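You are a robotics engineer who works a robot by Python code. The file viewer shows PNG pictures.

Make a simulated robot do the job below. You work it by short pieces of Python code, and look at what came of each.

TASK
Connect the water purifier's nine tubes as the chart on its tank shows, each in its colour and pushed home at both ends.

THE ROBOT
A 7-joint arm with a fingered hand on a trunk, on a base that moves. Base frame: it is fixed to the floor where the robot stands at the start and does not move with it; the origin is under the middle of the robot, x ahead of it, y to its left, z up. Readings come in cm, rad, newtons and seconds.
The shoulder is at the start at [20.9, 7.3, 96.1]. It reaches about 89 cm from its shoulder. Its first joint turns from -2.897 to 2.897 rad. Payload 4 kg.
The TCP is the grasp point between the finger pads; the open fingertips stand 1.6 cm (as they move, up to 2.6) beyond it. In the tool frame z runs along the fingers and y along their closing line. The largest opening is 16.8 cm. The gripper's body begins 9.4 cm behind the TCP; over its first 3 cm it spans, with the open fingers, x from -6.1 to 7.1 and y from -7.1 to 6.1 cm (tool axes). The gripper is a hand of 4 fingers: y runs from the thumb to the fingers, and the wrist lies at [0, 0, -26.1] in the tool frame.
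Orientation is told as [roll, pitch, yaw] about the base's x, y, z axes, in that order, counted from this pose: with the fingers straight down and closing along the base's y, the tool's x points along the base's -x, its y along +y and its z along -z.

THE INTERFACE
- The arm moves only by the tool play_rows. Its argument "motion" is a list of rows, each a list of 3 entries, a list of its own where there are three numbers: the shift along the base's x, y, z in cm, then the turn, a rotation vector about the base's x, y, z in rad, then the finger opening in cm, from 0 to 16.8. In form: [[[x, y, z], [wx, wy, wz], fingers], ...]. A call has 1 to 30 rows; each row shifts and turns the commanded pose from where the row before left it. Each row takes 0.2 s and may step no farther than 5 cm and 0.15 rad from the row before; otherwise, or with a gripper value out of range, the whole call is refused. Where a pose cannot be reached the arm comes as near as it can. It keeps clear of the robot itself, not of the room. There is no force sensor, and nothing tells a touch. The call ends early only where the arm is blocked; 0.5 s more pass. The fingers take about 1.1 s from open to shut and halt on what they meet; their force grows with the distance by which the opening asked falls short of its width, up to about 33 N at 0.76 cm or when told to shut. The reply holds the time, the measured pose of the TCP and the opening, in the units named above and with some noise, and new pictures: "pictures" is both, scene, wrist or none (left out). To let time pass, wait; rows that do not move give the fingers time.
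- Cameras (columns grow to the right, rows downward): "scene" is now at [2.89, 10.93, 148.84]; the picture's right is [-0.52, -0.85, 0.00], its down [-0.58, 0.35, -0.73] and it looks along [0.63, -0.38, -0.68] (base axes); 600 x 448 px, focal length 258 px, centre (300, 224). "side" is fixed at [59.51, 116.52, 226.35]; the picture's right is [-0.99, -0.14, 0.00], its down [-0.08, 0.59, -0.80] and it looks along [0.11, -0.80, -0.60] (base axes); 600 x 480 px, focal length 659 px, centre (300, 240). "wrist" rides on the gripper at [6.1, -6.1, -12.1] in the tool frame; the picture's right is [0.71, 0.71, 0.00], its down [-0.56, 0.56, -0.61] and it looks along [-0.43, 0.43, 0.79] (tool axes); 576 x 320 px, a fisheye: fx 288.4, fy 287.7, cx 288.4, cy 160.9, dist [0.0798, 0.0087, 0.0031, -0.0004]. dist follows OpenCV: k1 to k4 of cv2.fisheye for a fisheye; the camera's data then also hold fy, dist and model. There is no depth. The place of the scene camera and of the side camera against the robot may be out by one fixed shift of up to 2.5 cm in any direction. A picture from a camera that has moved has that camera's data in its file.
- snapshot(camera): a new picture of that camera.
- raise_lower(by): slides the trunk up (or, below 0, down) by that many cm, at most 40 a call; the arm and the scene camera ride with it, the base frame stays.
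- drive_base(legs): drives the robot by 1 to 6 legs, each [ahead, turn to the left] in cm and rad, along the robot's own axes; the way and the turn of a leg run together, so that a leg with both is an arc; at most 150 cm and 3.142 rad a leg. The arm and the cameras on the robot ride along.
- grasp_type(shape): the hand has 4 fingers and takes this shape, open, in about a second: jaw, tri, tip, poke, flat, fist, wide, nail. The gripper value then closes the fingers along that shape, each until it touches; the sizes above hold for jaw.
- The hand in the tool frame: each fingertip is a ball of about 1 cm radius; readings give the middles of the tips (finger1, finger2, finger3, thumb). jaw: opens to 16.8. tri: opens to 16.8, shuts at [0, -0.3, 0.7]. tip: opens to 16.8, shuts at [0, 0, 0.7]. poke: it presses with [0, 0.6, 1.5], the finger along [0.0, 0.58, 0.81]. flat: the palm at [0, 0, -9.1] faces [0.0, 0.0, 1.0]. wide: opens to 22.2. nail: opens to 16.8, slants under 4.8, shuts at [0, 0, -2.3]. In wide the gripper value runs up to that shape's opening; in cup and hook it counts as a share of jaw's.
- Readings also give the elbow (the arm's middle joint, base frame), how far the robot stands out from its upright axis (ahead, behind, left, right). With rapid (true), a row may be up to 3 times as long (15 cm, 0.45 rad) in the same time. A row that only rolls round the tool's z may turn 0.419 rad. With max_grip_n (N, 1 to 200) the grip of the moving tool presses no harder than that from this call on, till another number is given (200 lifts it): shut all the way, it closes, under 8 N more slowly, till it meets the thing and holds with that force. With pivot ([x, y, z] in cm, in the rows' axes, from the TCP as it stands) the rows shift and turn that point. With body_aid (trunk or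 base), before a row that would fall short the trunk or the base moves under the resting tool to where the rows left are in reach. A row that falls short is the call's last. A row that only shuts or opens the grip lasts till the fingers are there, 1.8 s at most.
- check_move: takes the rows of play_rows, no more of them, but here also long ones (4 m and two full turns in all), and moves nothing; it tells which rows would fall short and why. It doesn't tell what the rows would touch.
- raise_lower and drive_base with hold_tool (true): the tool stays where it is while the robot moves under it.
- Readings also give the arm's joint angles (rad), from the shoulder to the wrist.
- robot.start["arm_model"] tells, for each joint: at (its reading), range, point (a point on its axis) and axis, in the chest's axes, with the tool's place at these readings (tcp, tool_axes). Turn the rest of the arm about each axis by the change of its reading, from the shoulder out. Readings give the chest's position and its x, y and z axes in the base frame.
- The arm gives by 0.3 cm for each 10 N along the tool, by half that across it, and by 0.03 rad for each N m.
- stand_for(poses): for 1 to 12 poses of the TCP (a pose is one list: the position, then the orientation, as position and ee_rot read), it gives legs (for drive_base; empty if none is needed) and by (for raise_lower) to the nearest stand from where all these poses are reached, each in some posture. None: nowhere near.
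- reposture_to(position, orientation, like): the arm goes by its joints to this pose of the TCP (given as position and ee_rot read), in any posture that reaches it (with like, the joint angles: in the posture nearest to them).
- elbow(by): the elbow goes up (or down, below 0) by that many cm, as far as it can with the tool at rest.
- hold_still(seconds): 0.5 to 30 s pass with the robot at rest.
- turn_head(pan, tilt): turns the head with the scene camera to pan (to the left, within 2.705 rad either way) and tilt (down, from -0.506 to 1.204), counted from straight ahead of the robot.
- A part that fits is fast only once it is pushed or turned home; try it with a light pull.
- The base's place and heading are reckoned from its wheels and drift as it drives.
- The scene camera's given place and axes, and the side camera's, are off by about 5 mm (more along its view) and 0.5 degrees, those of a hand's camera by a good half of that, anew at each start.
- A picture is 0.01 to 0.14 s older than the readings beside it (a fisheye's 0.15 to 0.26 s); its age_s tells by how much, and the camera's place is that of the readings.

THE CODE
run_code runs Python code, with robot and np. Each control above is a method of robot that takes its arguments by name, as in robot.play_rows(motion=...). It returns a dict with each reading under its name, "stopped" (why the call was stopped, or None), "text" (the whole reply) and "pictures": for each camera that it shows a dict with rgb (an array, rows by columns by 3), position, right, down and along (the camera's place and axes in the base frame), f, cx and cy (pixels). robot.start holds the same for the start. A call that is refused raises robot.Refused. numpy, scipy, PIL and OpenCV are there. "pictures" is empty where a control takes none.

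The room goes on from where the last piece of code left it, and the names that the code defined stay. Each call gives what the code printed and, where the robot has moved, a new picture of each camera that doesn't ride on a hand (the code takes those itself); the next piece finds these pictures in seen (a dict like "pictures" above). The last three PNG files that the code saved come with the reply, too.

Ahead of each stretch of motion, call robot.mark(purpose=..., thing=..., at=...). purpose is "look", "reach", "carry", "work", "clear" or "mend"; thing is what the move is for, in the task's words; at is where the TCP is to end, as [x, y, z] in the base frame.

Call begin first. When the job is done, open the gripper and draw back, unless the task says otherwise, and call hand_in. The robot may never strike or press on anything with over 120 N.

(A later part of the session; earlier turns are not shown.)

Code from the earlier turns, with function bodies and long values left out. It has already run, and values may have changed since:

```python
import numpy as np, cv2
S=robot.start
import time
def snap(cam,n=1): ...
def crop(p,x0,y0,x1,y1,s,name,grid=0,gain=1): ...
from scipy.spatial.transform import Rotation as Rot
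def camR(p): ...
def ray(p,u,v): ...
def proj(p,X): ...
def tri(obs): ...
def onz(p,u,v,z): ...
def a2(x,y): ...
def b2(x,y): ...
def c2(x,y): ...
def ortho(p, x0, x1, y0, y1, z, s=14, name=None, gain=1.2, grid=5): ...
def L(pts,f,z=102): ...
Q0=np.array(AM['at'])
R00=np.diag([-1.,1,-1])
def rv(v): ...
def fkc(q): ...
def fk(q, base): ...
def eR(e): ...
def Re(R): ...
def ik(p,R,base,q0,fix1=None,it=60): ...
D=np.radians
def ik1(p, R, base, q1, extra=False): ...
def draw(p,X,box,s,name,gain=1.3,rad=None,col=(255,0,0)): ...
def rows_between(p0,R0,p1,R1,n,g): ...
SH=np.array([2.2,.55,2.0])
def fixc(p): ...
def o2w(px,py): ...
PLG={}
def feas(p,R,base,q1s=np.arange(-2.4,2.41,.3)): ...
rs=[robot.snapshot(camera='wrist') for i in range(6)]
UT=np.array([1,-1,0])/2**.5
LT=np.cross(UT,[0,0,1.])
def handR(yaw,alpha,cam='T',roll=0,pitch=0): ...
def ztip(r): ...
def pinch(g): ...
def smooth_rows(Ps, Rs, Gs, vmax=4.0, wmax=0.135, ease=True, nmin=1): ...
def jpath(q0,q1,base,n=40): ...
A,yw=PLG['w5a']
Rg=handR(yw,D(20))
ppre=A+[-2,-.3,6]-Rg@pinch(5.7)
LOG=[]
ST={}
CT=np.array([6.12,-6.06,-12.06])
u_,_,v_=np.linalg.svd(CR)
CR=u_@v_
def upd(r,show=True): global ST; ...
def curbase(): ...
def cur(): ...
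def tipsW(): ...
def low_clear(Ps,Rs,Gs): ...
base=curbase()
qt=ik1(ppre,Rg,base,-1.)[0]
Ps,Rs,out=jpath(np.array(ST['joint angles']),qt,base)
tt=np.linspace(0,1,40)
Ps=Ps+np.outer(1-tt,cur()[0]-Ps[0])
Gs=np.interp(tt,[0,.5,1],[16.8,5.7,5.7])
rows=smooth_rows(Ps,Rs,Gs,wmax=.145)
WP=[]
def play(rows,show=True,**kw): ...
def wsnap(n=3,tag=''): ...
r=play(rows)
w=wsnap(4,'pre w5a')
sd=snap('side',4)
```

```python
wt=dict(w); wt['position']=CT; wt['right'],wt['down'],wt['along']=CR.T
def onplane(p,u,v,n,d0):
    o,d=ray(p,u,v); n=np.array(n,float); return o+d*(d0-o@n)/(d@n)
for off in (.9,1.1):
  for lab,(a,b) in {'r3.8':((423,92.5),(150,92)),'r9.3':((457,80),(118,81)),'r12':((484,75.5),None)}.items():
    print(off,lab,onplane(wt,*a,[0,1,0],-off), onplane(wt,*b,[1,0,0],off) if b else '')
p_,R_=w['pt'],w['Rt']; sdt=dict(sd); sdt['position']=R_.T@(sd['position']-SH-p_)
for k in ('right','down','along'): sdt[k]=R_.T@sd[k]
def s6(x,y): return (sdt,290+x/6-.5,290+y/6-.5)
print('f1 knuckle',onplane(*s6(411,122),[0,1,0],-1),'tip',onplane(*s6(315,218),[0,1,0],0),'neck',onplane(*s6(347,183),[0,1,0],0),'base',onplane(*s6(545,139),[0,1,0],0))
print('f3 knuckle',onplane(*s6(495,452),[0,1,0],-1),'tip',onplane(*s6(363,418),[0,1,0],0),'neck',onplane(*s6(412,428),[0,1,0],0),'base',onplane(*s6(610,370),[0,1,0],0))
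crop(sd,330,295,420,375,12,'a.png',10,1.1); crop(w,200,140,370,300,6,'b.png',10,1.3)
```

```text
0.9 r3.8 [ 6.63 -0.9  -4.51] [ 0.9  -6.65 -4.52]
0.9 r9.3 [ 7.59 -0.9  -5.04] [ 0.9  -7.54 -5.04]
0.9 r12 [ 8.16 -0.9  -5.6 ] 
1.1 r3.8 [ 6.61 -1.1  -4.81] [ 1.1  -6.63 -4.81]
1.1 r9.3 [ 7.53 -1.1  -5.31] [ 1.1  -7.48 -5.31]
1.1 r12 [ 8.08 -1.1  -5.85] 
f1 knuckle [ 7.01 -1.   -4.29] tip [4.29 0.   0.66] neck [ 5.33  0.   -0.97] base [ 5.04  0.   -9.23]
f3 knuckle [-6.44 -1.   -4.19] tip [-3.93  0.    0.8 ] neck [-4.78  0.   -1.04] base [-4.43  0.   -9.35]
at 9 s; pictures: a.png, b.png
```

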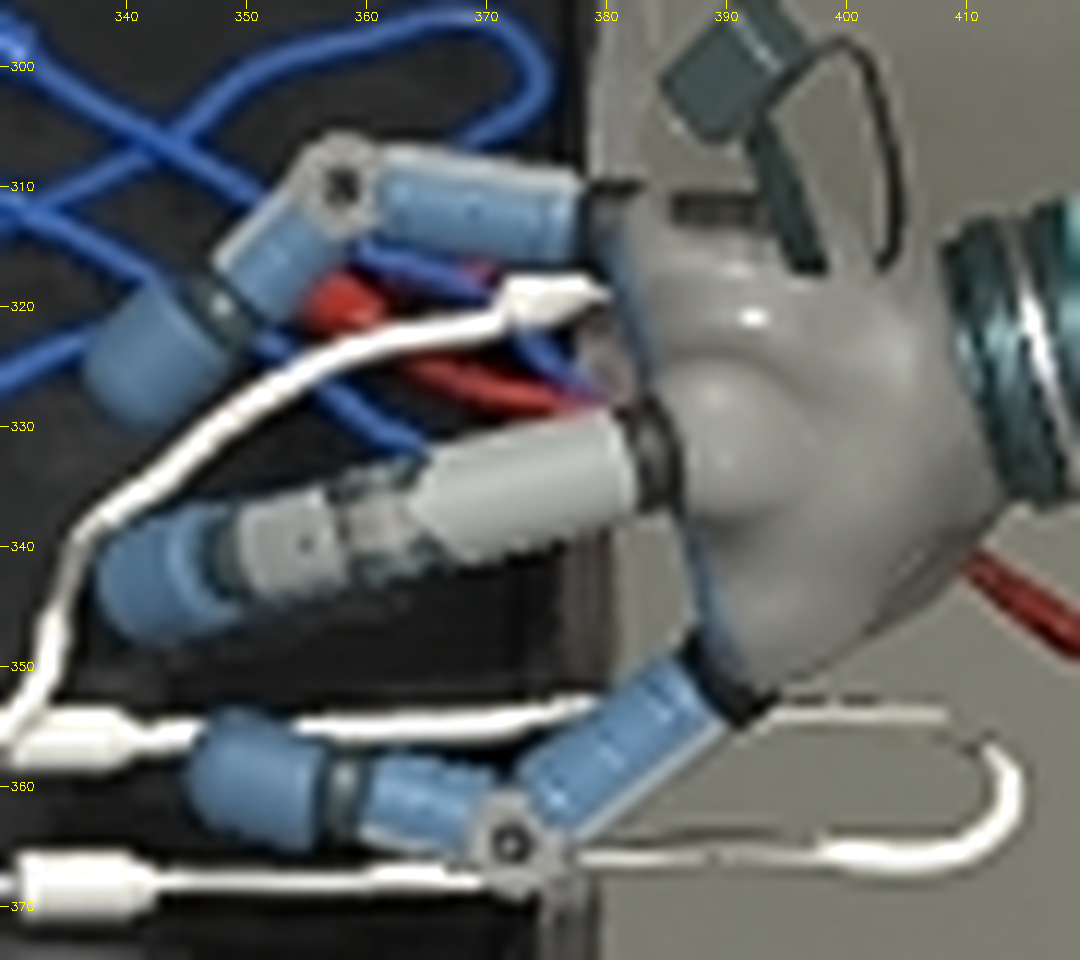

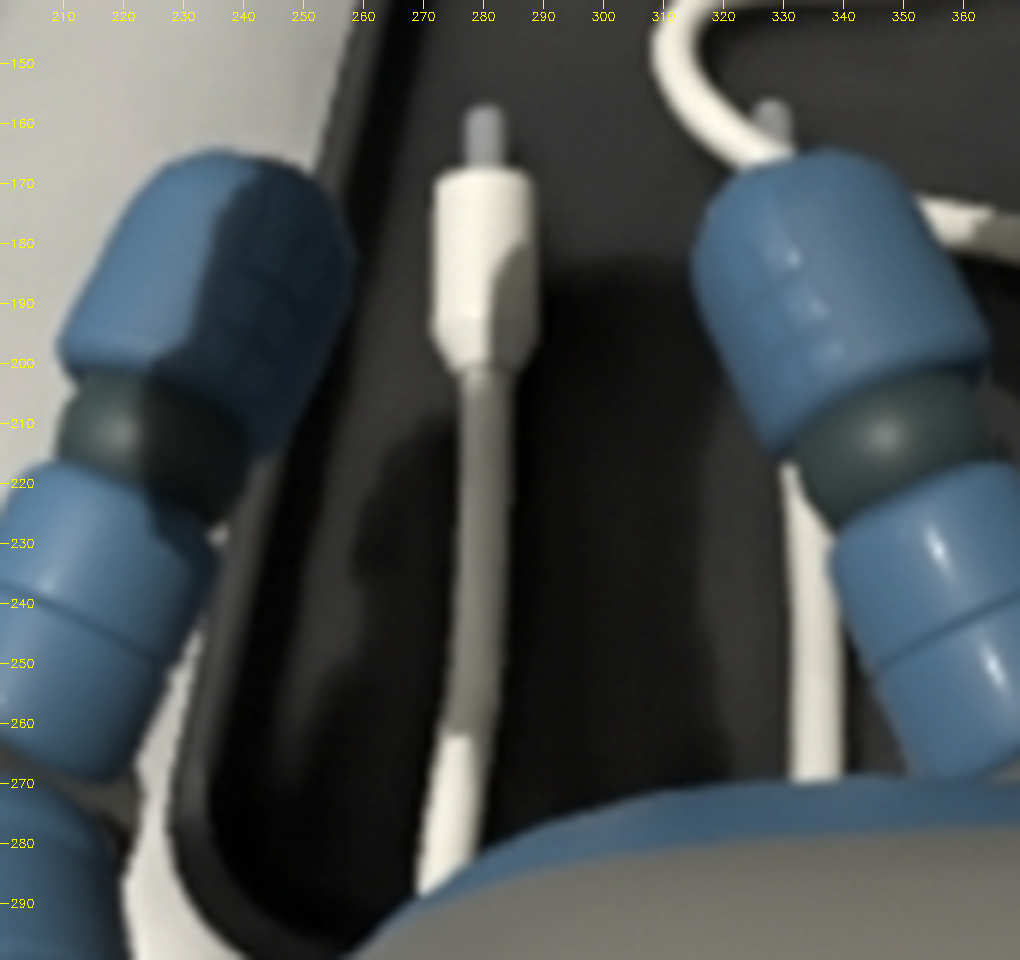

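```python
def knuckle(r,z=.7):
    v=np.array([r-4.4,z+9.6]); d=np.linalg.norm(v); a=np.arccos(np.clip((5.65**2+d*d-5.85**2)/(2*5.65*d),-1,1))+np.arctan2(v[0],v[1]); return np.array([4.4+5.65*np.sin(a),-9.6+5.65*np.cos(a)])
def ztip(r): return .7
sdc=fixc(sd)
for n,o in {'w5a stem':[(w,280.3,160),(sdc,326.9,368.3)],'w5a':[(w,280.2,184),(sdc,336.3,368.2)],'bl2a':[(w,510,147.5),(sdc,317.4,303.6)],'bl2b':[(w,541,173.5),(sdc,328.2,297)],'w1a':[(w,550.5,110),(sdc,294.9,279.8)],'ra':[(w,497,254),(sdc,356.3,318)],'rb':[(w,521,262),(sdc,360,312)]}.items(): print(n,*tri(o))
# tray rim crest along the left side, and inner foot
for uv in [(268,110),(258,155),(238,235),(231,270)]: print('rim',onz(w,*uv,100.2),onz(w,*uv,99.6))
for r in (3.8,3,2.4,1.73,1): print(r,knuckle(r))
ortho(w,50,90,-30,12,100,22,'a.png',1.4)
```

```text
w5a stem [ 65.97   2.77 100.39] [0.17, 0.17]
w5a [ 63.64   2.42 100.41] [0.16, 0.16]
bl2a [ 71.26 -21.3   99.85] [0.16, 0.16]
bl2b [ 68.6  -24.95  99.52] [0.11, 0.11]
w1a [ 79.06 -31.08  99.66] [0.07, 0.07]
ra [ 59.86 -17.31  99.28] [0.39, 0.39]
rb [ 59.08 -19.73  99.43] [0.34, 0.34]
rim [ 71.52   4.97 100.2 ] [72.06  5.11 99.6 ]
rim [ 66.14   4.88 100.2 ] [66.53  5.01 99.6 ]
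rim [ 58.76   5.   100.2 ] [58.93  5.13 99.6 ]
rim [ 56.04   4.95 100.2 ] [56.14  5.08 99.6 ]
3.8 [ 6.64 -4.41]
3 [ 6.15 -4.23]
2.4 [ 5.73 -4.11]
1.73 [ 5.2  -4.01]
1 [ 4.55 -3.95]
at 9 s; pictures: a.png
```

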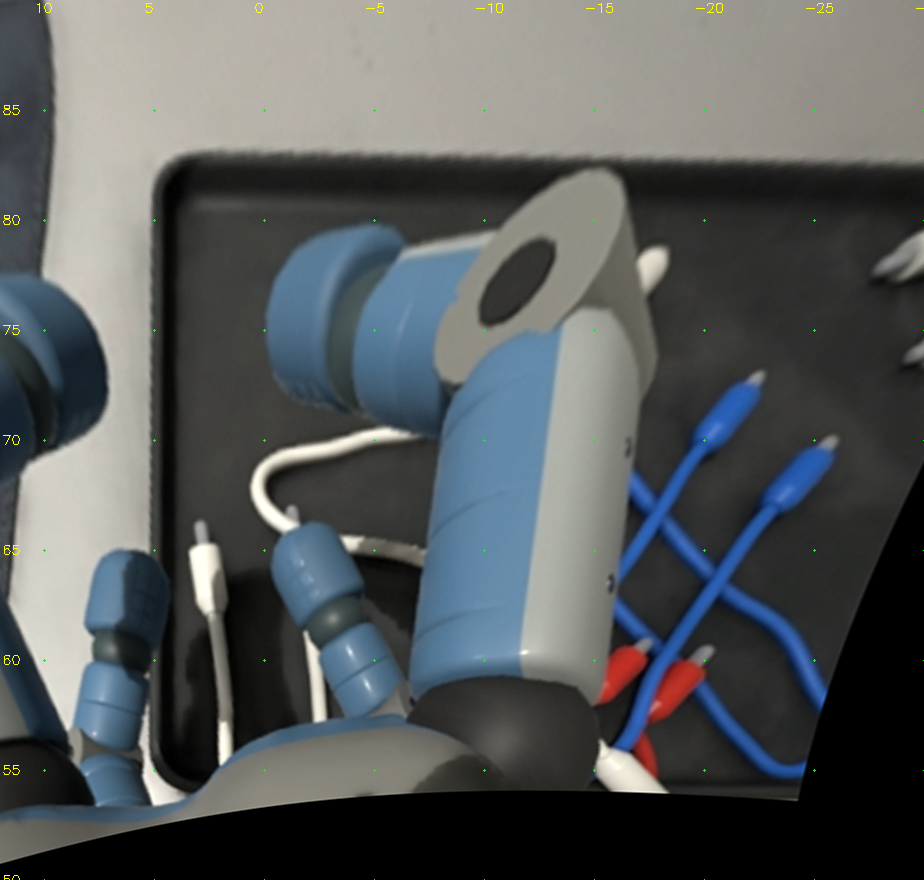

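```python
from scipy.spatial.transform import Slerp
def campose():
    p=robot.snapshot(camera='wrist')['pictures']['wrist']; R=camR(p)@CR.T; u_,_,v_=np.linalg.svd(R); R=u_@v_; return p['position']-R@CT,R
CMD={'p':ppre.copy(),'R':Rg.copy(),'g':5.7}
def spline(way,n=60):
    # way: list of (p,R,g); returns dense smooth path through them
    from scipy.interpolate import PchipInterpolator as PI
    P=np.array([x[0] for x in way],float); RR=Rot.from_matrix(np.array([x[1] for x in way])); G=np.array([x[2] for x in way],float)
    ds=np.maximum(np.maximum(np.linalg.norm(np.diff(P,axis=0),axis=1)/4,(RR[1:]*RR[:-1].inv()).magnitude()/.135),.05); s=np.r_[0,np.cumsum(ds)]; t=np.linspace(0,s[-1],n)
    return PI(s,P)(t),Slerp(s,RR)(np.clip(t,0,s[-1])).as_matrix(),PI(s,G)(t)
def plan(way,vmax=4,wmax=.135,nmin=1):
    Ps,Rs,Gs=spline([(CMD['p'],CMD['R'],CMD['g'])]+list(way)); return smooth_rows(Ps,Rs,Gs,vmax,wmax,nmin=nmin)
def run(rows,show=True,check=True,**kw):
    if check:
        t=robot.check_move(motion=rows[:30])['text']
        if not t.startswith('every row'): print('NOT RUN:',t); return None
    r=play(rows,show,**kw)
    for d,wv,g in rows: CMD['p']=CMD['p']+d; CMD['R']=rv(wv)@CMD['R']; CMD['g']=g
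    if r['stopped']: CMD['p'],CMD['R']=campose()
    return r
def go(way,vmax=4,wmax=.135,nmin=1,**kw): return run(plan(way,vmax,wmax,nmin),**kw)
def err():
    p,R=campose(); return p-CMD['p'],Rot.from_matrix(R@CMD['R'].T).as_rotvec()
A,yw=PLG['w4a']; dv=np.array([np.cos(yw),np.sin(yw),0]); Rg=handR(yw,D(38))
p1=A-5*dv+[0,0,9]-Rg@pinch(4.5)
robot.mark(purpose='reach',thing='white tube',at=[float(x) for x in A-2*dv-Rg@pinch(4)])
r=go([(p1,Rg,4.5)])
w1=wsnap(4,'w4a far'); print(err())
draw(w1,[A],(0,0,576,320),2,'a.png',rad=.7)
```

```text
t 11.5 p [73.57, -14.75, 111.3] e [-0.74, 0.589, 1.48] g 4.58 q [-0.698, 0.974, 0.358, 1.55, 0.302, 0.34, 2.487] chest [0.05, 0.01, 110.0]  
(array([0.03, 0.11, 0.21]), array([ 0.  , -0.01,  0.  ]))
at 12 s; pictures: scene, side, a.png
```

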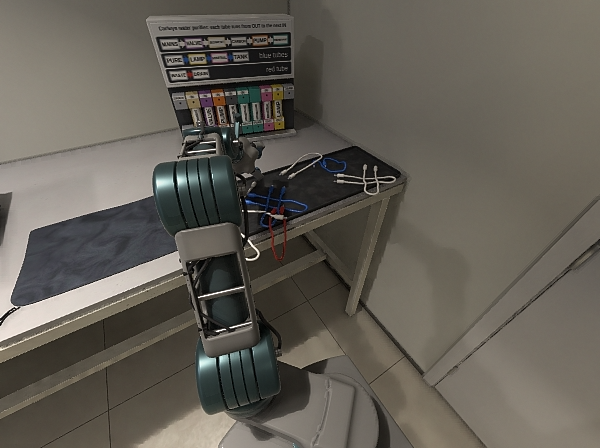

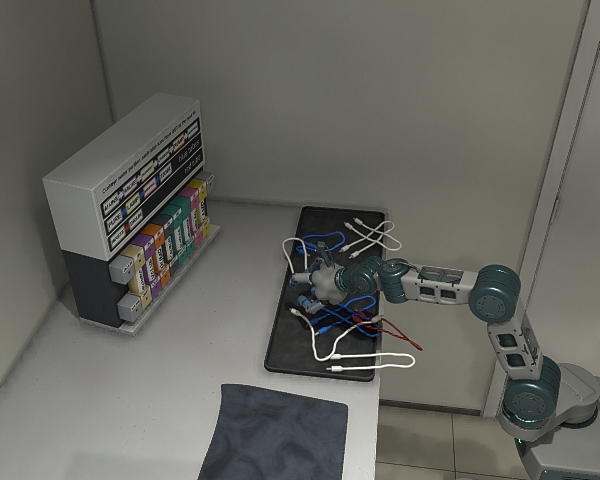

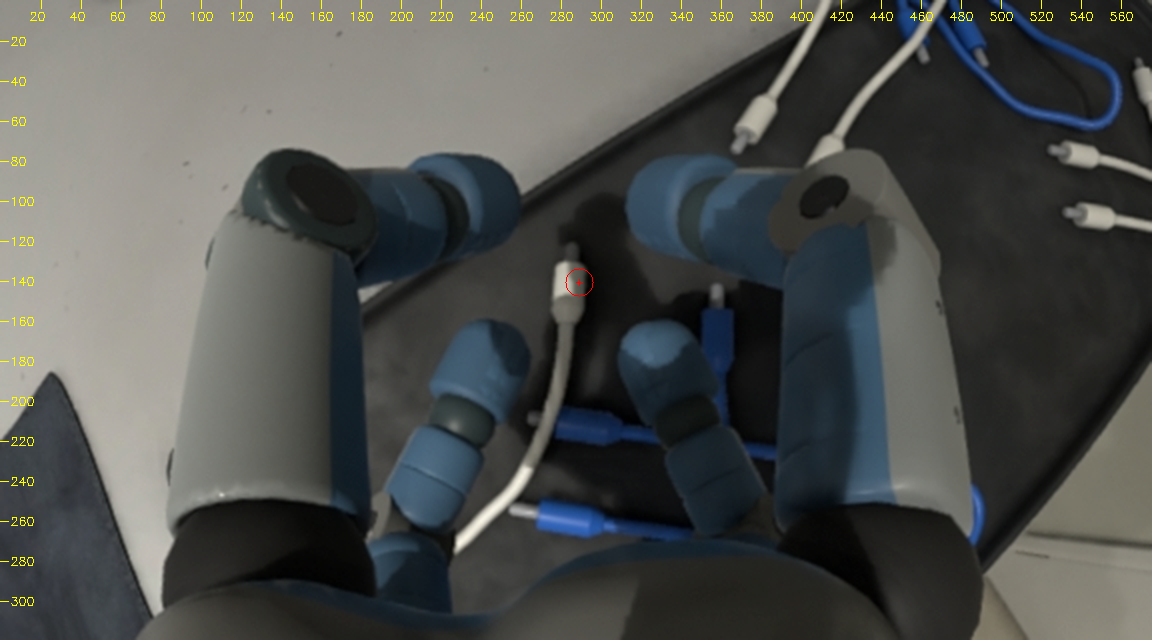

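```python
crop(w1,240,105,400,275,7,'a.png',10,1.6); crop(w,480,95,576,190,9,'b.png',10,1.4); crop(w1,340,20,440,100,9,'c.png',10,1.4)
```

```text
at 12 s; pictures: a.png, b.png, c.png
```

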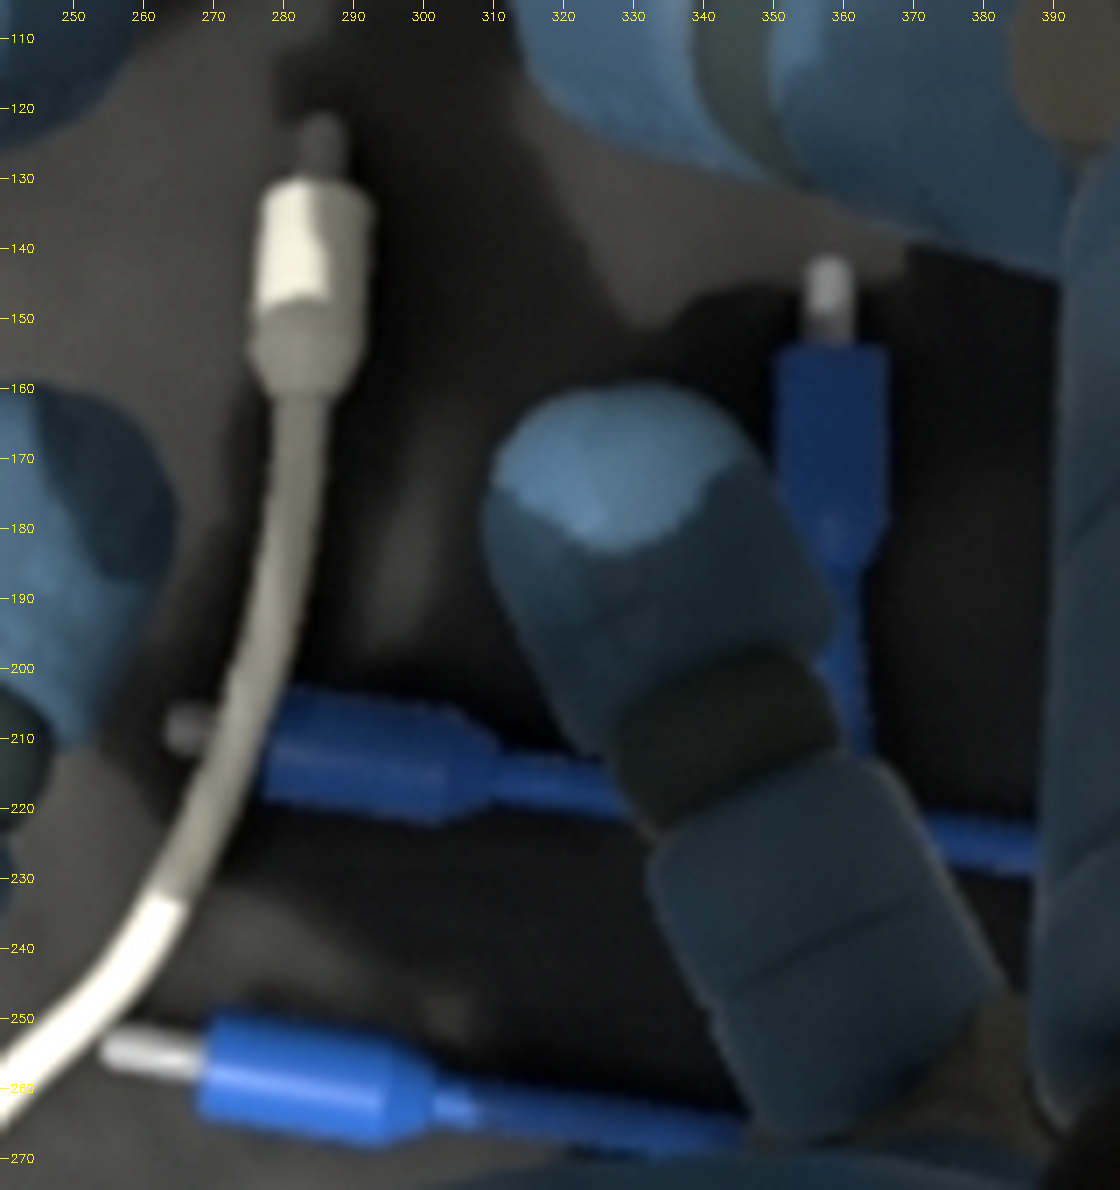

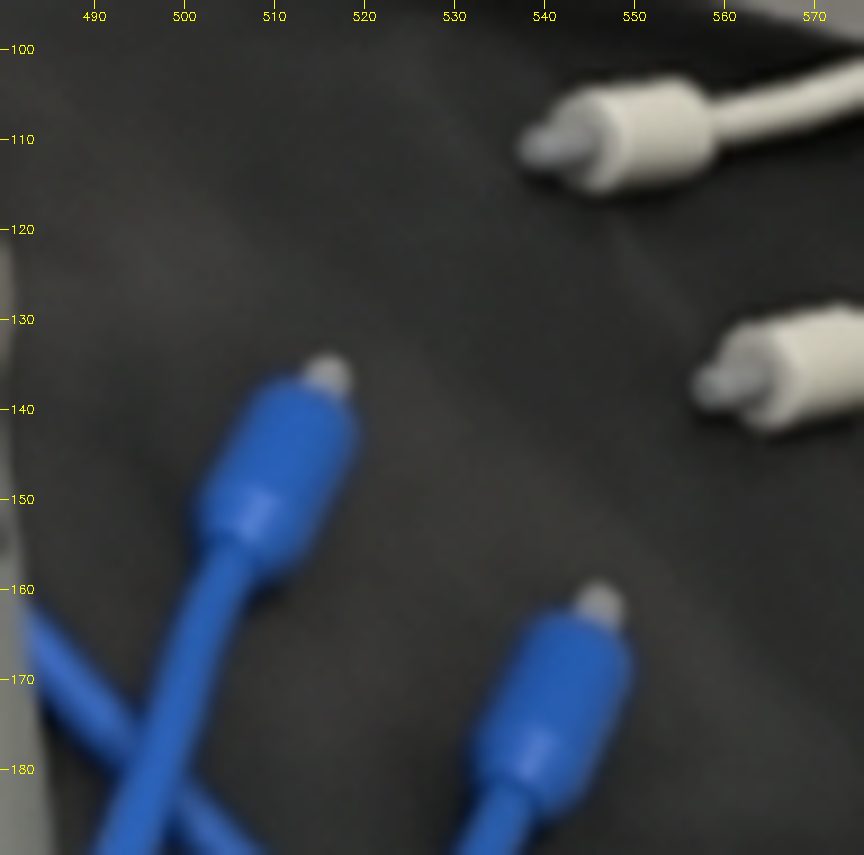

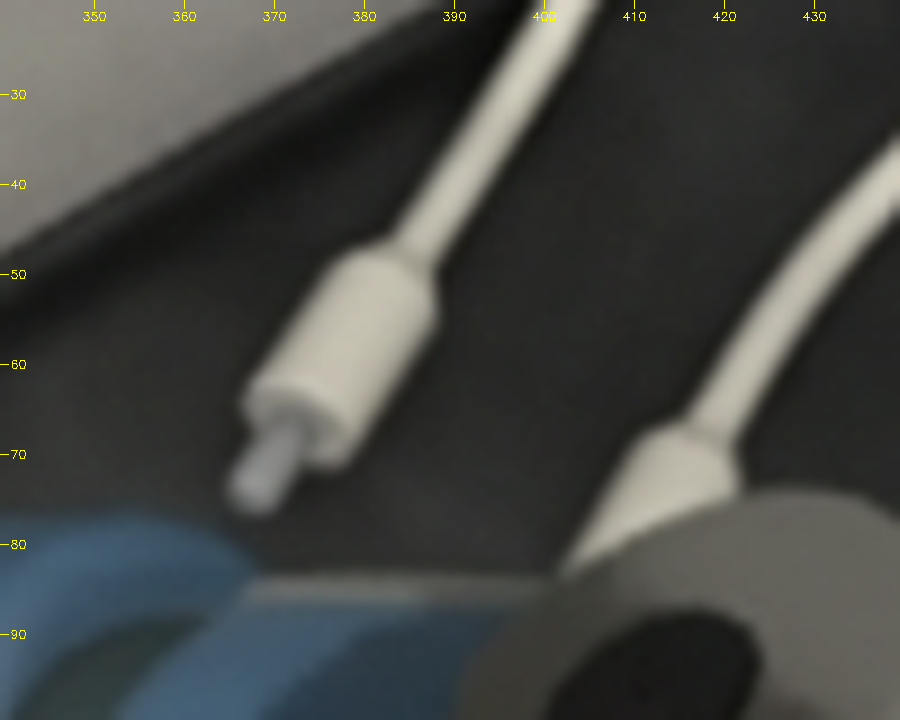

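```python
print('bl2a tip',*tri([(w,515.8,136.6),(w1,357.9,144.2)])); print('w1a tip',*tri([(w,539.8,110.8),(w1,367.8,73.7)]))
z=99.8
for n,uv in {'bl3b tip':(254,254.2),'front':(268.8,256.7),'cylend':(294.5,260),'taperend':(301.5,262.5),'top':(281,250.2),'bot':(279.5,265.8)}.items(): print(n,onz(w1,*uv,z))
print('w4a tip',*tri([(w1,285.6,124),(sdc,255+247/7-.5,280+204/7-.5)]))
print('w4a mid',*tri([(w1,284,143.5),(sdc,255+277/7-.5,280+221/7-.5)]))
print('w4a rear',*tri([(w1,282.5,161),(sdc,255+310/7-.5,280+240/7-.5)]))
print(onz(w1,285.6,124,99.7),onz(w1,282.5,161,100.3))
```

```text
bl2a tip [ 72.81 -22.29  99.96] [0.08, 0.08]
w1a tip [ 78.02 -28.27  99.95] [0.05, 0.05]
bl3b tip [70.55 -8.53 99.8 ]
front [69.61 -9.45 99.8 ]
cylend [ 68.04 -11.08  99.8 ]
taperend [ 67.49 -11.44  99.8 ]
top [ 69.43 -10.65  99.8 ]
bot [68.41 -9.73 99.8 ]
w4a tip [ 78.51 -17.89 100.31] [0.07, 0.07]
w4a mid [ 77.03 -16.55 100.77] [0.16, 0.16]
w4a rear [ 75.64 -15.42 101.03] [0.07, 0.07]
[ 78.64 -18.01  99.7 ] [ 75.73 -15.51 100.3 ]
at 12 s; pictures: none, as the robot has not moved
```

```python
sd=snap('side',12); sdc=fixc(sd)
K=np.array([[72.81,-22.29,99.96],[78.02,-28.27,99.95]])
draw(sdc,K,(280,270,335,330),18,'a.png',1.1)
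print(proj(sdc,K))
```

```text
[[312.33 300.99]
 [296.99 285.69]]
at 12 s; pictures: a.png
```

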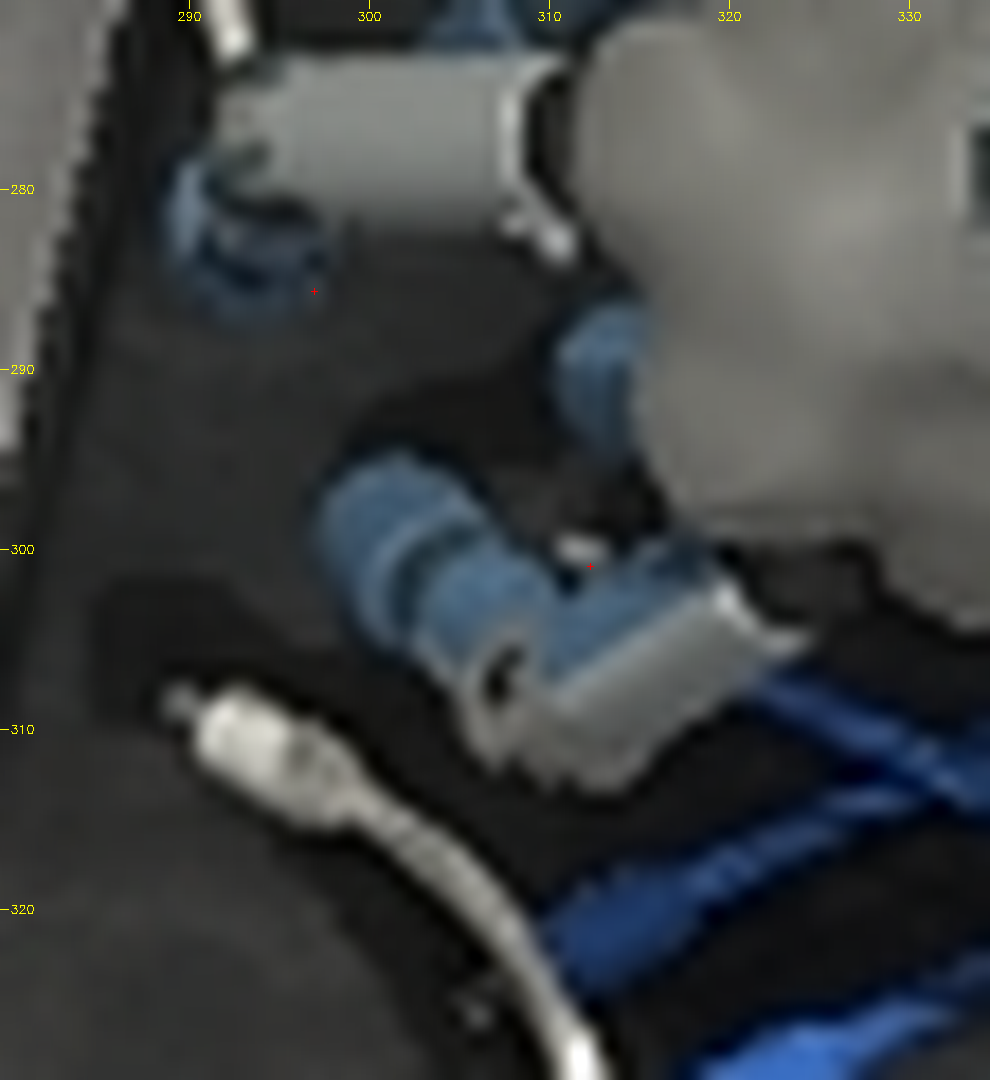

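```python
sdc['cx']=300-.9; sdc['cy']=240-1.1
T,e=tri([(w1,285.6,124.2),(sdc,289.6,308.6)]); print(T,e)
Rr,e=tri([(w1,282.5,161),(sdc,299.2,313.8)]); print(Rr,e,np.linalg.norm(T-Rr))
for uv in [(281,180),(278,198),(272,215),(262,235)]:
    o,d=ray(w1,*uv); print(uv,[proj(sdc,o+d*(z-o[2])/d[2]) for z in (100.5,101,101.5,102)])
```

```text
[ 78.45 -17.92  99.99] [0.08, 0.08]
[ 75.49 -15.44 100.71] [0.14, 0.14] 3.9251364687830637
(281, 180) [array([302.21, 317.26]), array([302.5 , 316.05]), array([302.79, 314.83]), array([303.08, 313.61])]
(278, 198) [array([305.8, 320.6]), array([306.02, 319.32]), array([306.25, 318.04]), array([306.47, 316.75])]
(272, 215) [array([308.45, 324.25]), array([308.63, 322.89]), array([308.81, 321.53]), array([308.98, 320.17])]
(262, 235) [array([310.93, 329.03]), array([311.07, 327.58]), array([311.2 , 326.12]), array([311.33, 324.65])]
at 12 s; pictures: none, as the robot has not moved
```

```python
ax=(T-Rr)/np.linalg.norm(T-Rr); yw=np.arctan2(ax[1],ax[0]); Rg=handR(yw,D(38)); G0=Rr-.3*ax; G0[2]=100.7
pg=G0-Rg@pinch(1.7); print(np.degrees(yw),pg)
r=go([(pg+[0,0,1.8],Rg,3.6)],vmax=3)
w2=wsnap(4,'w4a near'); print(err(),ST['fingertips'])
draw(w2,np.vstack([T,Rr,G0,tipsW()]),(190,60,390,260),5,'a.png',1.5,rad=[.25,.3,.3,.9,.9,.9,.9])
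```

```text
-39.943568877709836 [ 75.43 -15.38 102.11]
t 12.8 p [75.41, -15.64, 104.0] e [-0.735, 0.588, 1.424] g 3.37 q [-0.688, 0.935, 0.536, 1.548, 0.356, 0.19, 2.578] chest [0.08, -0.01, 110.0]  
(array([ 0.1 , -0.17,  0.09]), array([ 0., -0., -0.])) [[2.54, -0.02, 0.54], [0.02, 2.46, 0.55], [-2.44, 0.1, 0.57], [0.05, -2.63, 0.69]]
at 13 s; pictures: scene, side, a.png
```

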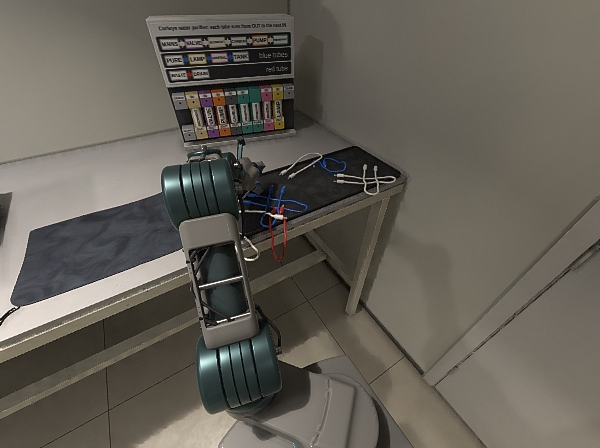

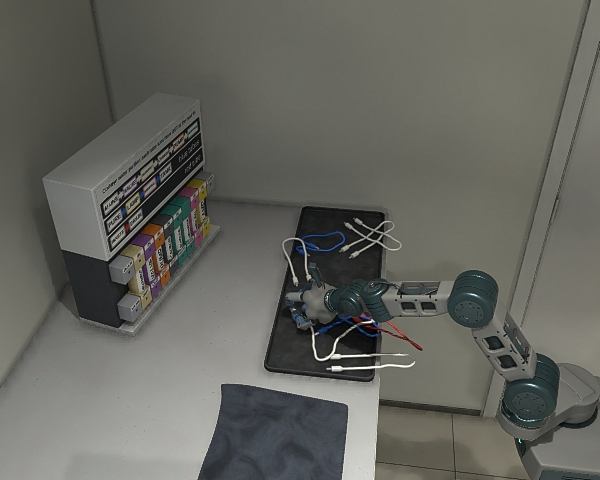

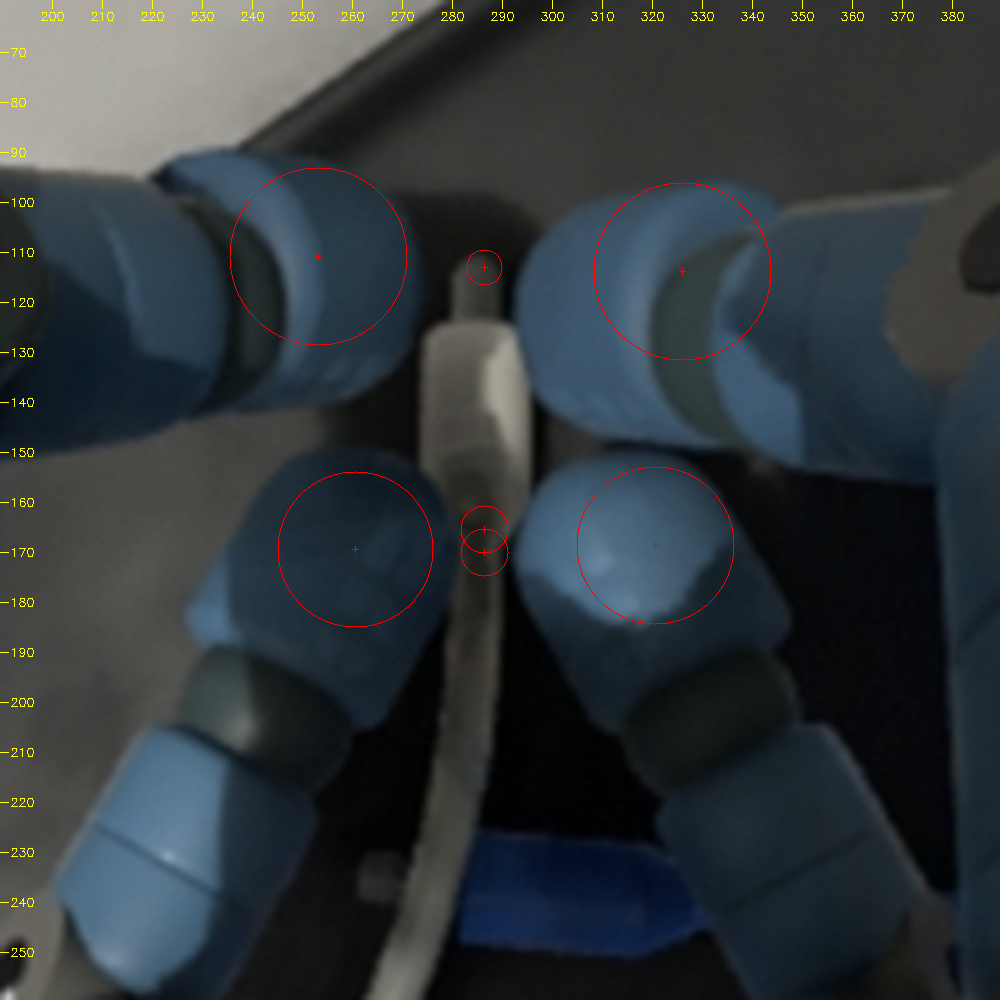

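```python
def tipsnow():
    r=robot.check_move(motion=[[[0,0,0],[0,0,0],CMD['g']]]); return np.array(r['fingertips at the last pose, as now bent (base frame)'])
p,R=campose(); print((tipsnow()-p)@R)
w2b=wsnap(2); crop(w2b,190,60,390,260,5,'a.png',10,1.5)
print(rows[-1], CMD['g']); print(LOG[-1]['text'])
```

```text
[[ 2.42  0.12  0.44]
 [-0.09  2.58  0.5 ]
 [-2.58  0.15  0.46]
 [-0.06 -2.6   0.53]]
[[-0.19269643041283757, -0.6992208585020927, 0.10523130922081236], [0.05503663429047791, -0.013937395722490408, -0.04348869686355528], 5.7] 3.6
t: 12.8
position: [75.41, -15.64, 104.0]
ee_rot: [-0.735, 0.588, 1.424]
gripper_width: 3.37
shape: jaw
fingertips: [[2.54, -0.02, 0.54], [0.02, 2.46, 0.55], [-2.44, 0.1, 0.57], [0.05, -2.63, 0.69]]
joint angles: [-0.688, 0.935, 0.536, 1.548, 0.356, 0.19, 2.578]
elbow: [34.6, 6.61, 130.94]
joints allow a turn about the tool's z of: [0.349, -5.76]
trunk travel left (down, up): [-58.5, 0.5]
robot x, y, heading: [0.02, 0.11, 0.0]
stands out: [79.4, 25.5, 26.7, 26.7]
chest position: [0.08, -0.01, 110.0]
chest axes: [[1.0, 0.0, -0.0002], [0.0, 1.0, -0.0001], [0.0002, 0.0001, 1.0]]
head pan, tilt: [-0.546, 0.747]
at 13 s; pictures: scene, side, a.png
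```

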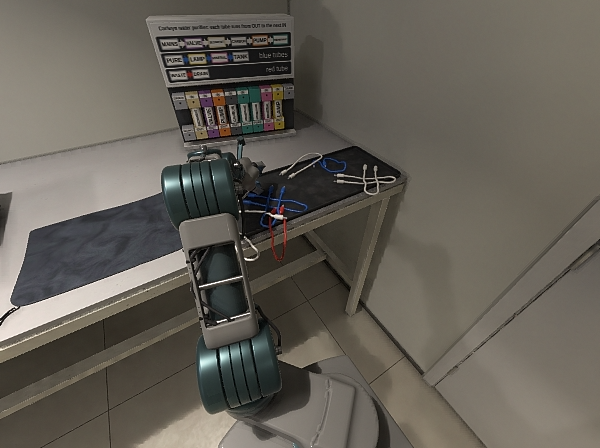

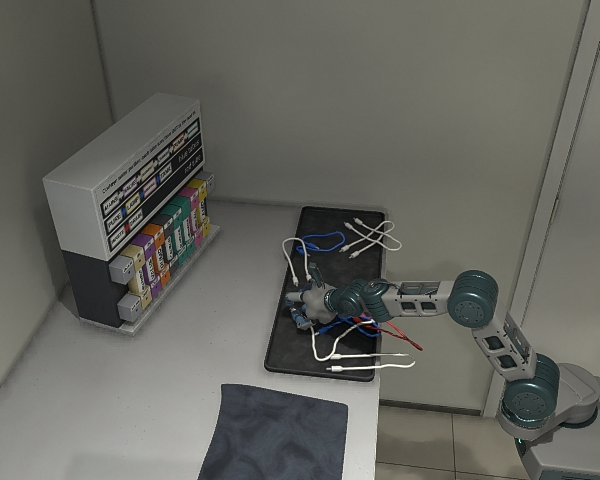

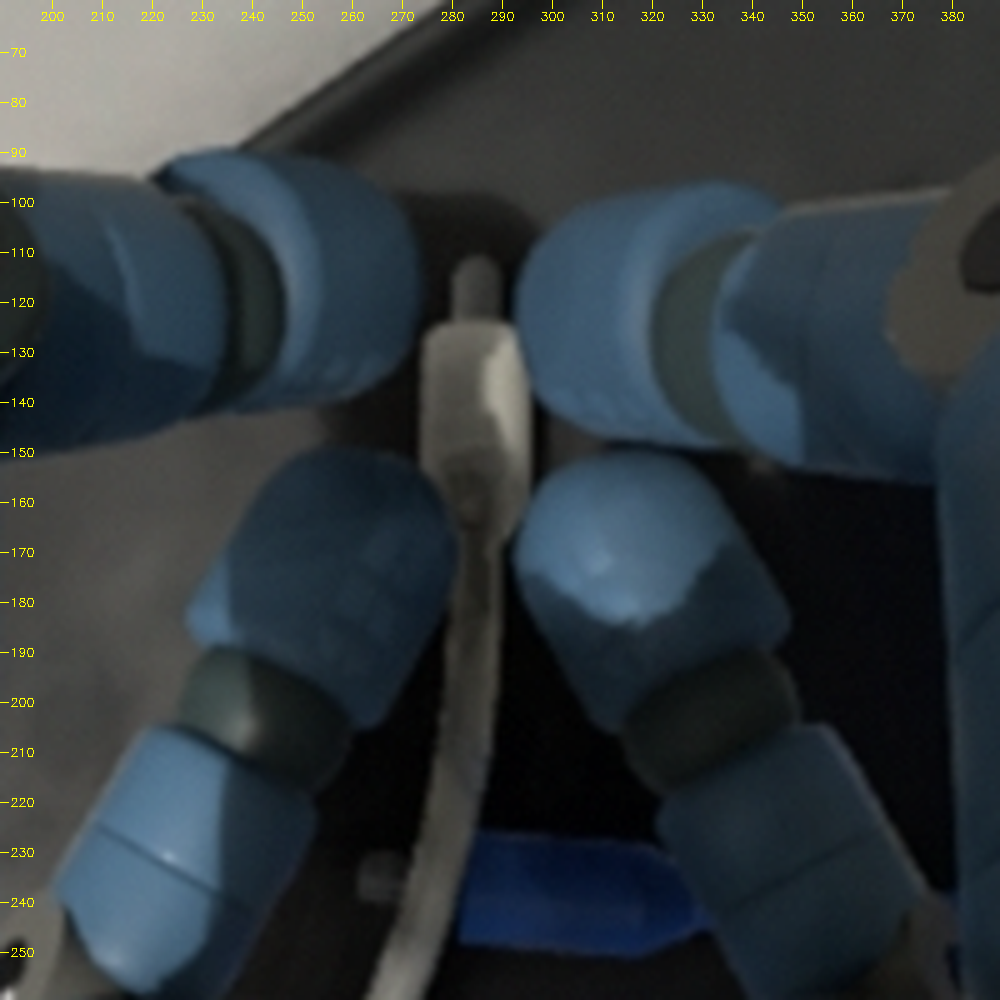

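```python
upd(robot.hold_still(seconds=.5)); print(ST['fingertips'])
w2b=wsnap(3); print(err(),w2b['age_s'])
def tipsC(w): return np.array(w['st']['fingertips'])@w['Rt'].T+w['pt']
draw(w2b,np.vstack([T,Rr,G0,tipsC(w2b)]),(190,60,390,260),5,'a.png',1.5,rad=[.25,.3,.3,.9,.9,.9,.9])
```

```text
t 13.3 p [75.37, -15.62, 104.01] e [-0.735, 0.589, 1.425] g 3.48 q [-0.689, 0.935, 0.534, 1.55, 0.354, 0.19, 2.578] chest [0.06, -0.01, 110.0]  
[[2.68, -0.01, 0.72], [0.05, 2.68, 0.76], [-2.71, -0.07, 0.75], [0.05, -2.63, 0.69]]
(array([ 0.06, -0.14,  0.1 ]), array([ 0., -0., -0.])) 0.237
at 13 s; pictures: scene, side, a.png
```

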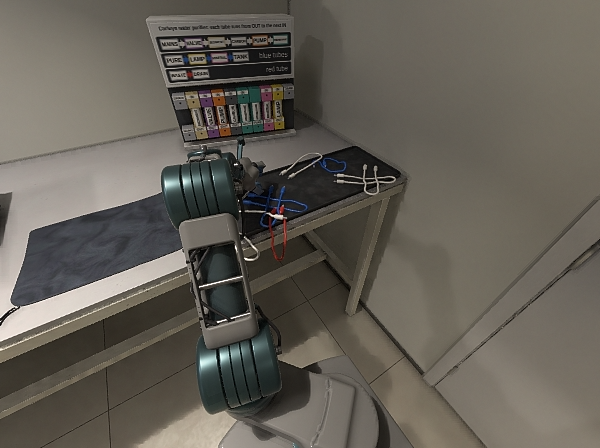

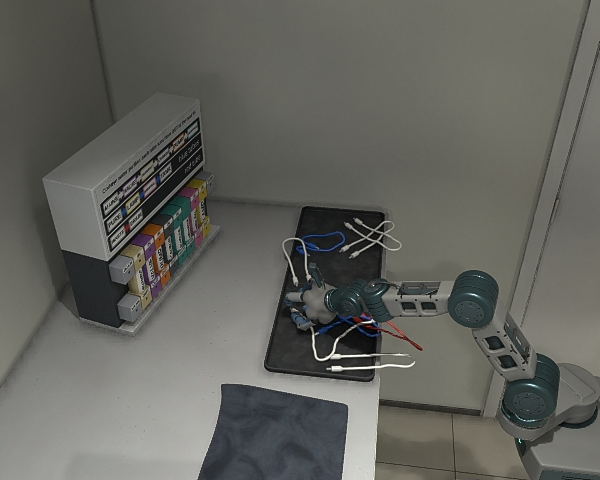

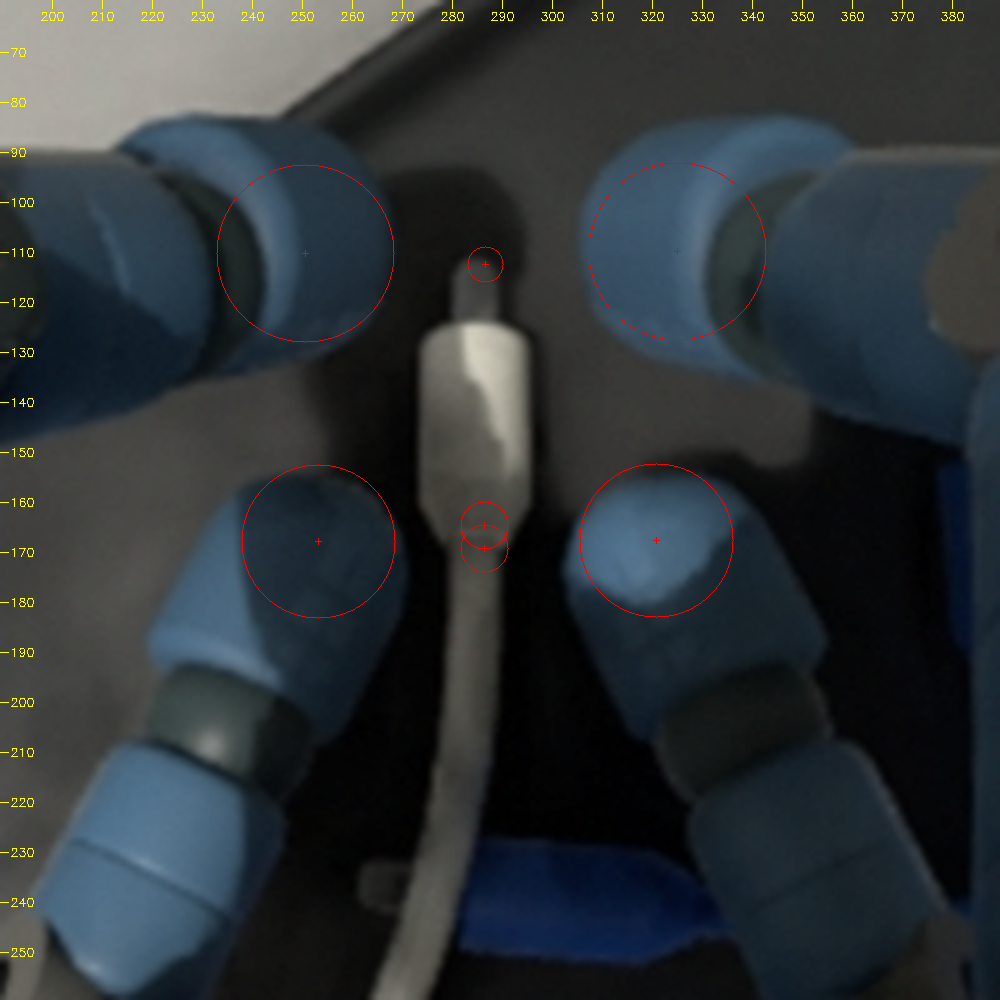

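```python
T,e=tri([(w1,285.6,124.2),(sdc,289.6,308.6),(w2b,284.6,114.8)]); print(T,e)
Rr,e=tri([(w1,282.5,161),(sdc,299.2,313.8),(w2b,284.6,168.2)]); print(Rr,e)
print(tri([(w1,285.6,124.2),(w2b,284.6,114.8)]),tri([(w1,282.5,161),(w2b,284.6,168.2)]))
Rr=onz(w2b,284.6,168.2,100.55); T=onz(w2b,284.6,114.8,99.9); print(T,Rr,np.linalg.norm(T-Rr),np.linalg.norm((T+Rr)/2-w2b['position']))
ax=(T-Rr)/np.linalg.norm(T-Rr); G0=Rr-.3*ax; G0[2]=100.65
pg=G0-w2b['Rt']@pinch(1.7); dlt=pg-w2b['pt']; print(dlt)
def rowsd(d,n,g,wv=(0,0,0)): return [[[float(x)/n for x in d],[float(x)/n for x in wv],float(g)] for i in range(n)]
def wait(n=1): return rowsd([0,0,0],n,CMD['g'])
r=run(rowsd(dlt+[0,0,.15],3,3.6)+wait(1)); print(err(),ST['fingertips'])
w3=wsnap(3,'w4a astride'); draw(w3,np.vstack([T,Rr,G0,tipsC(w3)]),(190,60,390,260),5,'a.png',1.5,rad=[.25,.3,.3,.9,.9,.9,.9]); print(tipsC(w3))
```

```text
[ 78.41 -17.79 100.08] [0.15, 0.05, 0.12]
[ 75.44 -15.31 100.83] [0.21, 0.11, 0.13]
(array([ 80.69, -19.45,  93.27]), [0.03, 0.03]) (array([ 74.26, -14.5 , 107.03]), [0.12, 0.12])
[ 78.43 -17.72  99.9 ] [ 75.42 -15.23 100.55] 3.9597548990068216 18.941888051885968
[-0.14  0.34 -1.95]
t 14.2 p [75.22, -15.15, 102.34] e [-0.738, 0.591, 1.424] g 3.47 q [-0.703, 0.944, 0.557, 1.578, 0.358, 0.143, 2.597] chest [0.04, -0.01, 110.01]  
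(array([-0.21, -0.09,  0.35]), array([ 0., -0.,  0.])) [[2.68, -0.01, 0.72], [-0.02, 2.77, 0.64], [-2.73, 0.03, 0.62], [0.05, -2.63, 0.69]]
[[ 75.2  -17.69 103.5 ]
 [ 73.29 -16.16 100.5 ]
 [ 75.76 -13.2  100.54]
 [ 77.56 -14.83 103.52]]
at 15 s; pictures: scene, side, a.png
```

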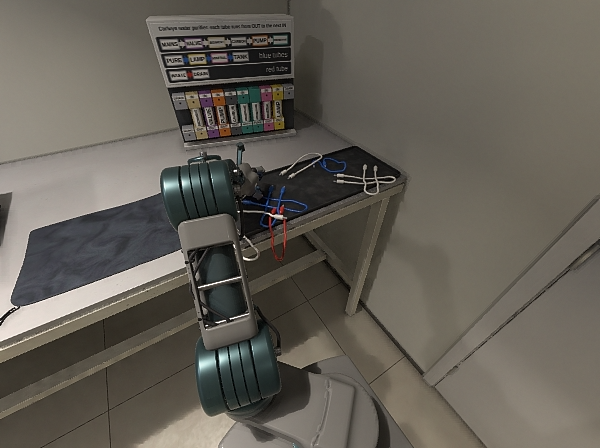

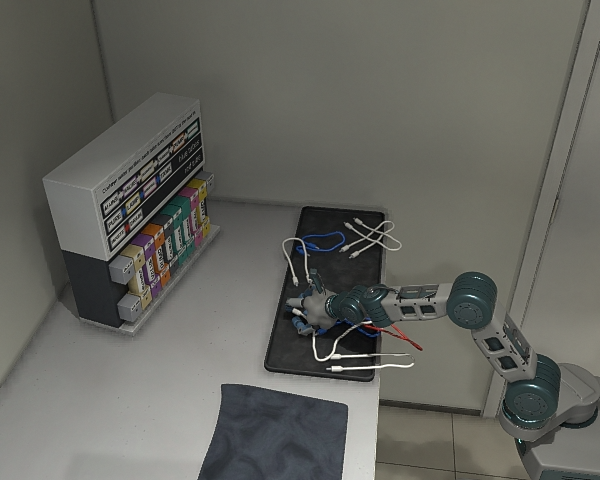

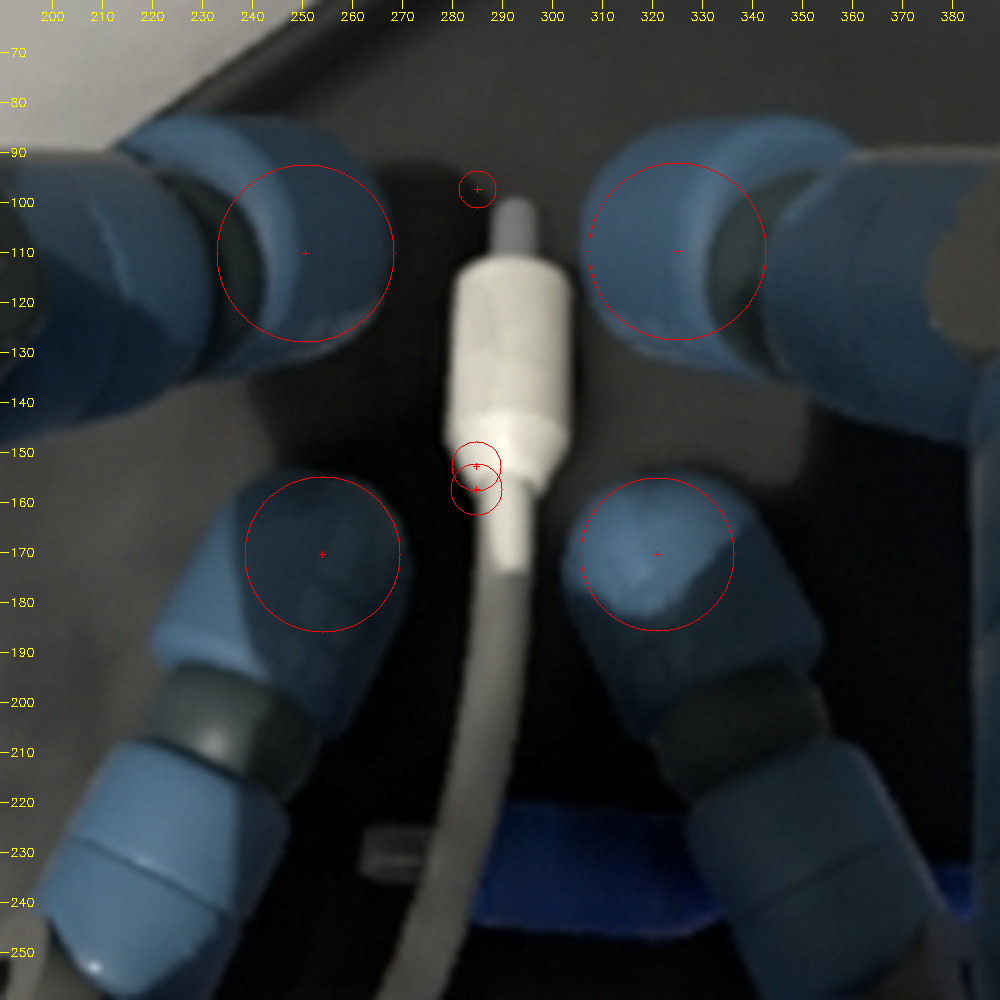

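```python
X=onz(w2b,264.8,236.5,99.95); print(X,proj(w3,X),proj(w1,X),proj(w2,X))
for ww in (w1,w2,w2b,w3):
    s=ww['st']; ax_=s['chest axes']; c=s['chest position']; f=fk(np.array(s['joint angles']),[c[0],c[1],np.arctan2(ax_[0][1],ax_[0][0]),c[2]])
    print('cam',ww['pt'],'read',s['position'],'fk',f[0], 'rot',1000*Rot.from_matrix(ww['Rt']@eR(s['ee_rot']).T).as_rotvec(),1000*Rot.from_matrix(ww['Rt']@f[1].T).as_rotvec())
crop(w3,0,0,576,320,2,'a.png',20,1.5); crop(w2b,0,0,576,320,2,'b.png',20,1.5)
sd=snap('side',8); crop(sd,280,280,350,350,14,'c.png',10,1.2)
```

```text
[ 72.96 -11.54  99.95] [263.1  227.07] [265.32 212.11] [264.8  237.31]
cam [ 73.67 -14.62 111.4 ] read [73.57, -14.75, 111.3] fk [ 73.64 -14.79 111.37] rot [ 1.85 -2.06 -2.47] [ 1.93  0.49 -0.3 ]
cam [ 75.52 -15.56 104.  ] read [75.41, -15.64, 104.0] fk [ 75.51 -15.65 103.95] rot [ 0.97 -0.9  -0.58] [ 1.54  0.13 -1.14]
cam [ 75.49 -15.52 104.01] read [75.37, -15.62, 104.01] fk [ 75.5  -15.52 103.97] rot [ 1.94 -0.59 -0.5 ] [ 0.57  0.83 -2.81]
cam [ 75.08 -15.13 102.45] read [75.22, -15.15, 102.34] fk [ 75.23 -15.21 102.29] rot [2.66 1.43 1.11] [ 1.41 -0.37  1.32]
at 15 s; pictures: a.png, b.png, c.png
```

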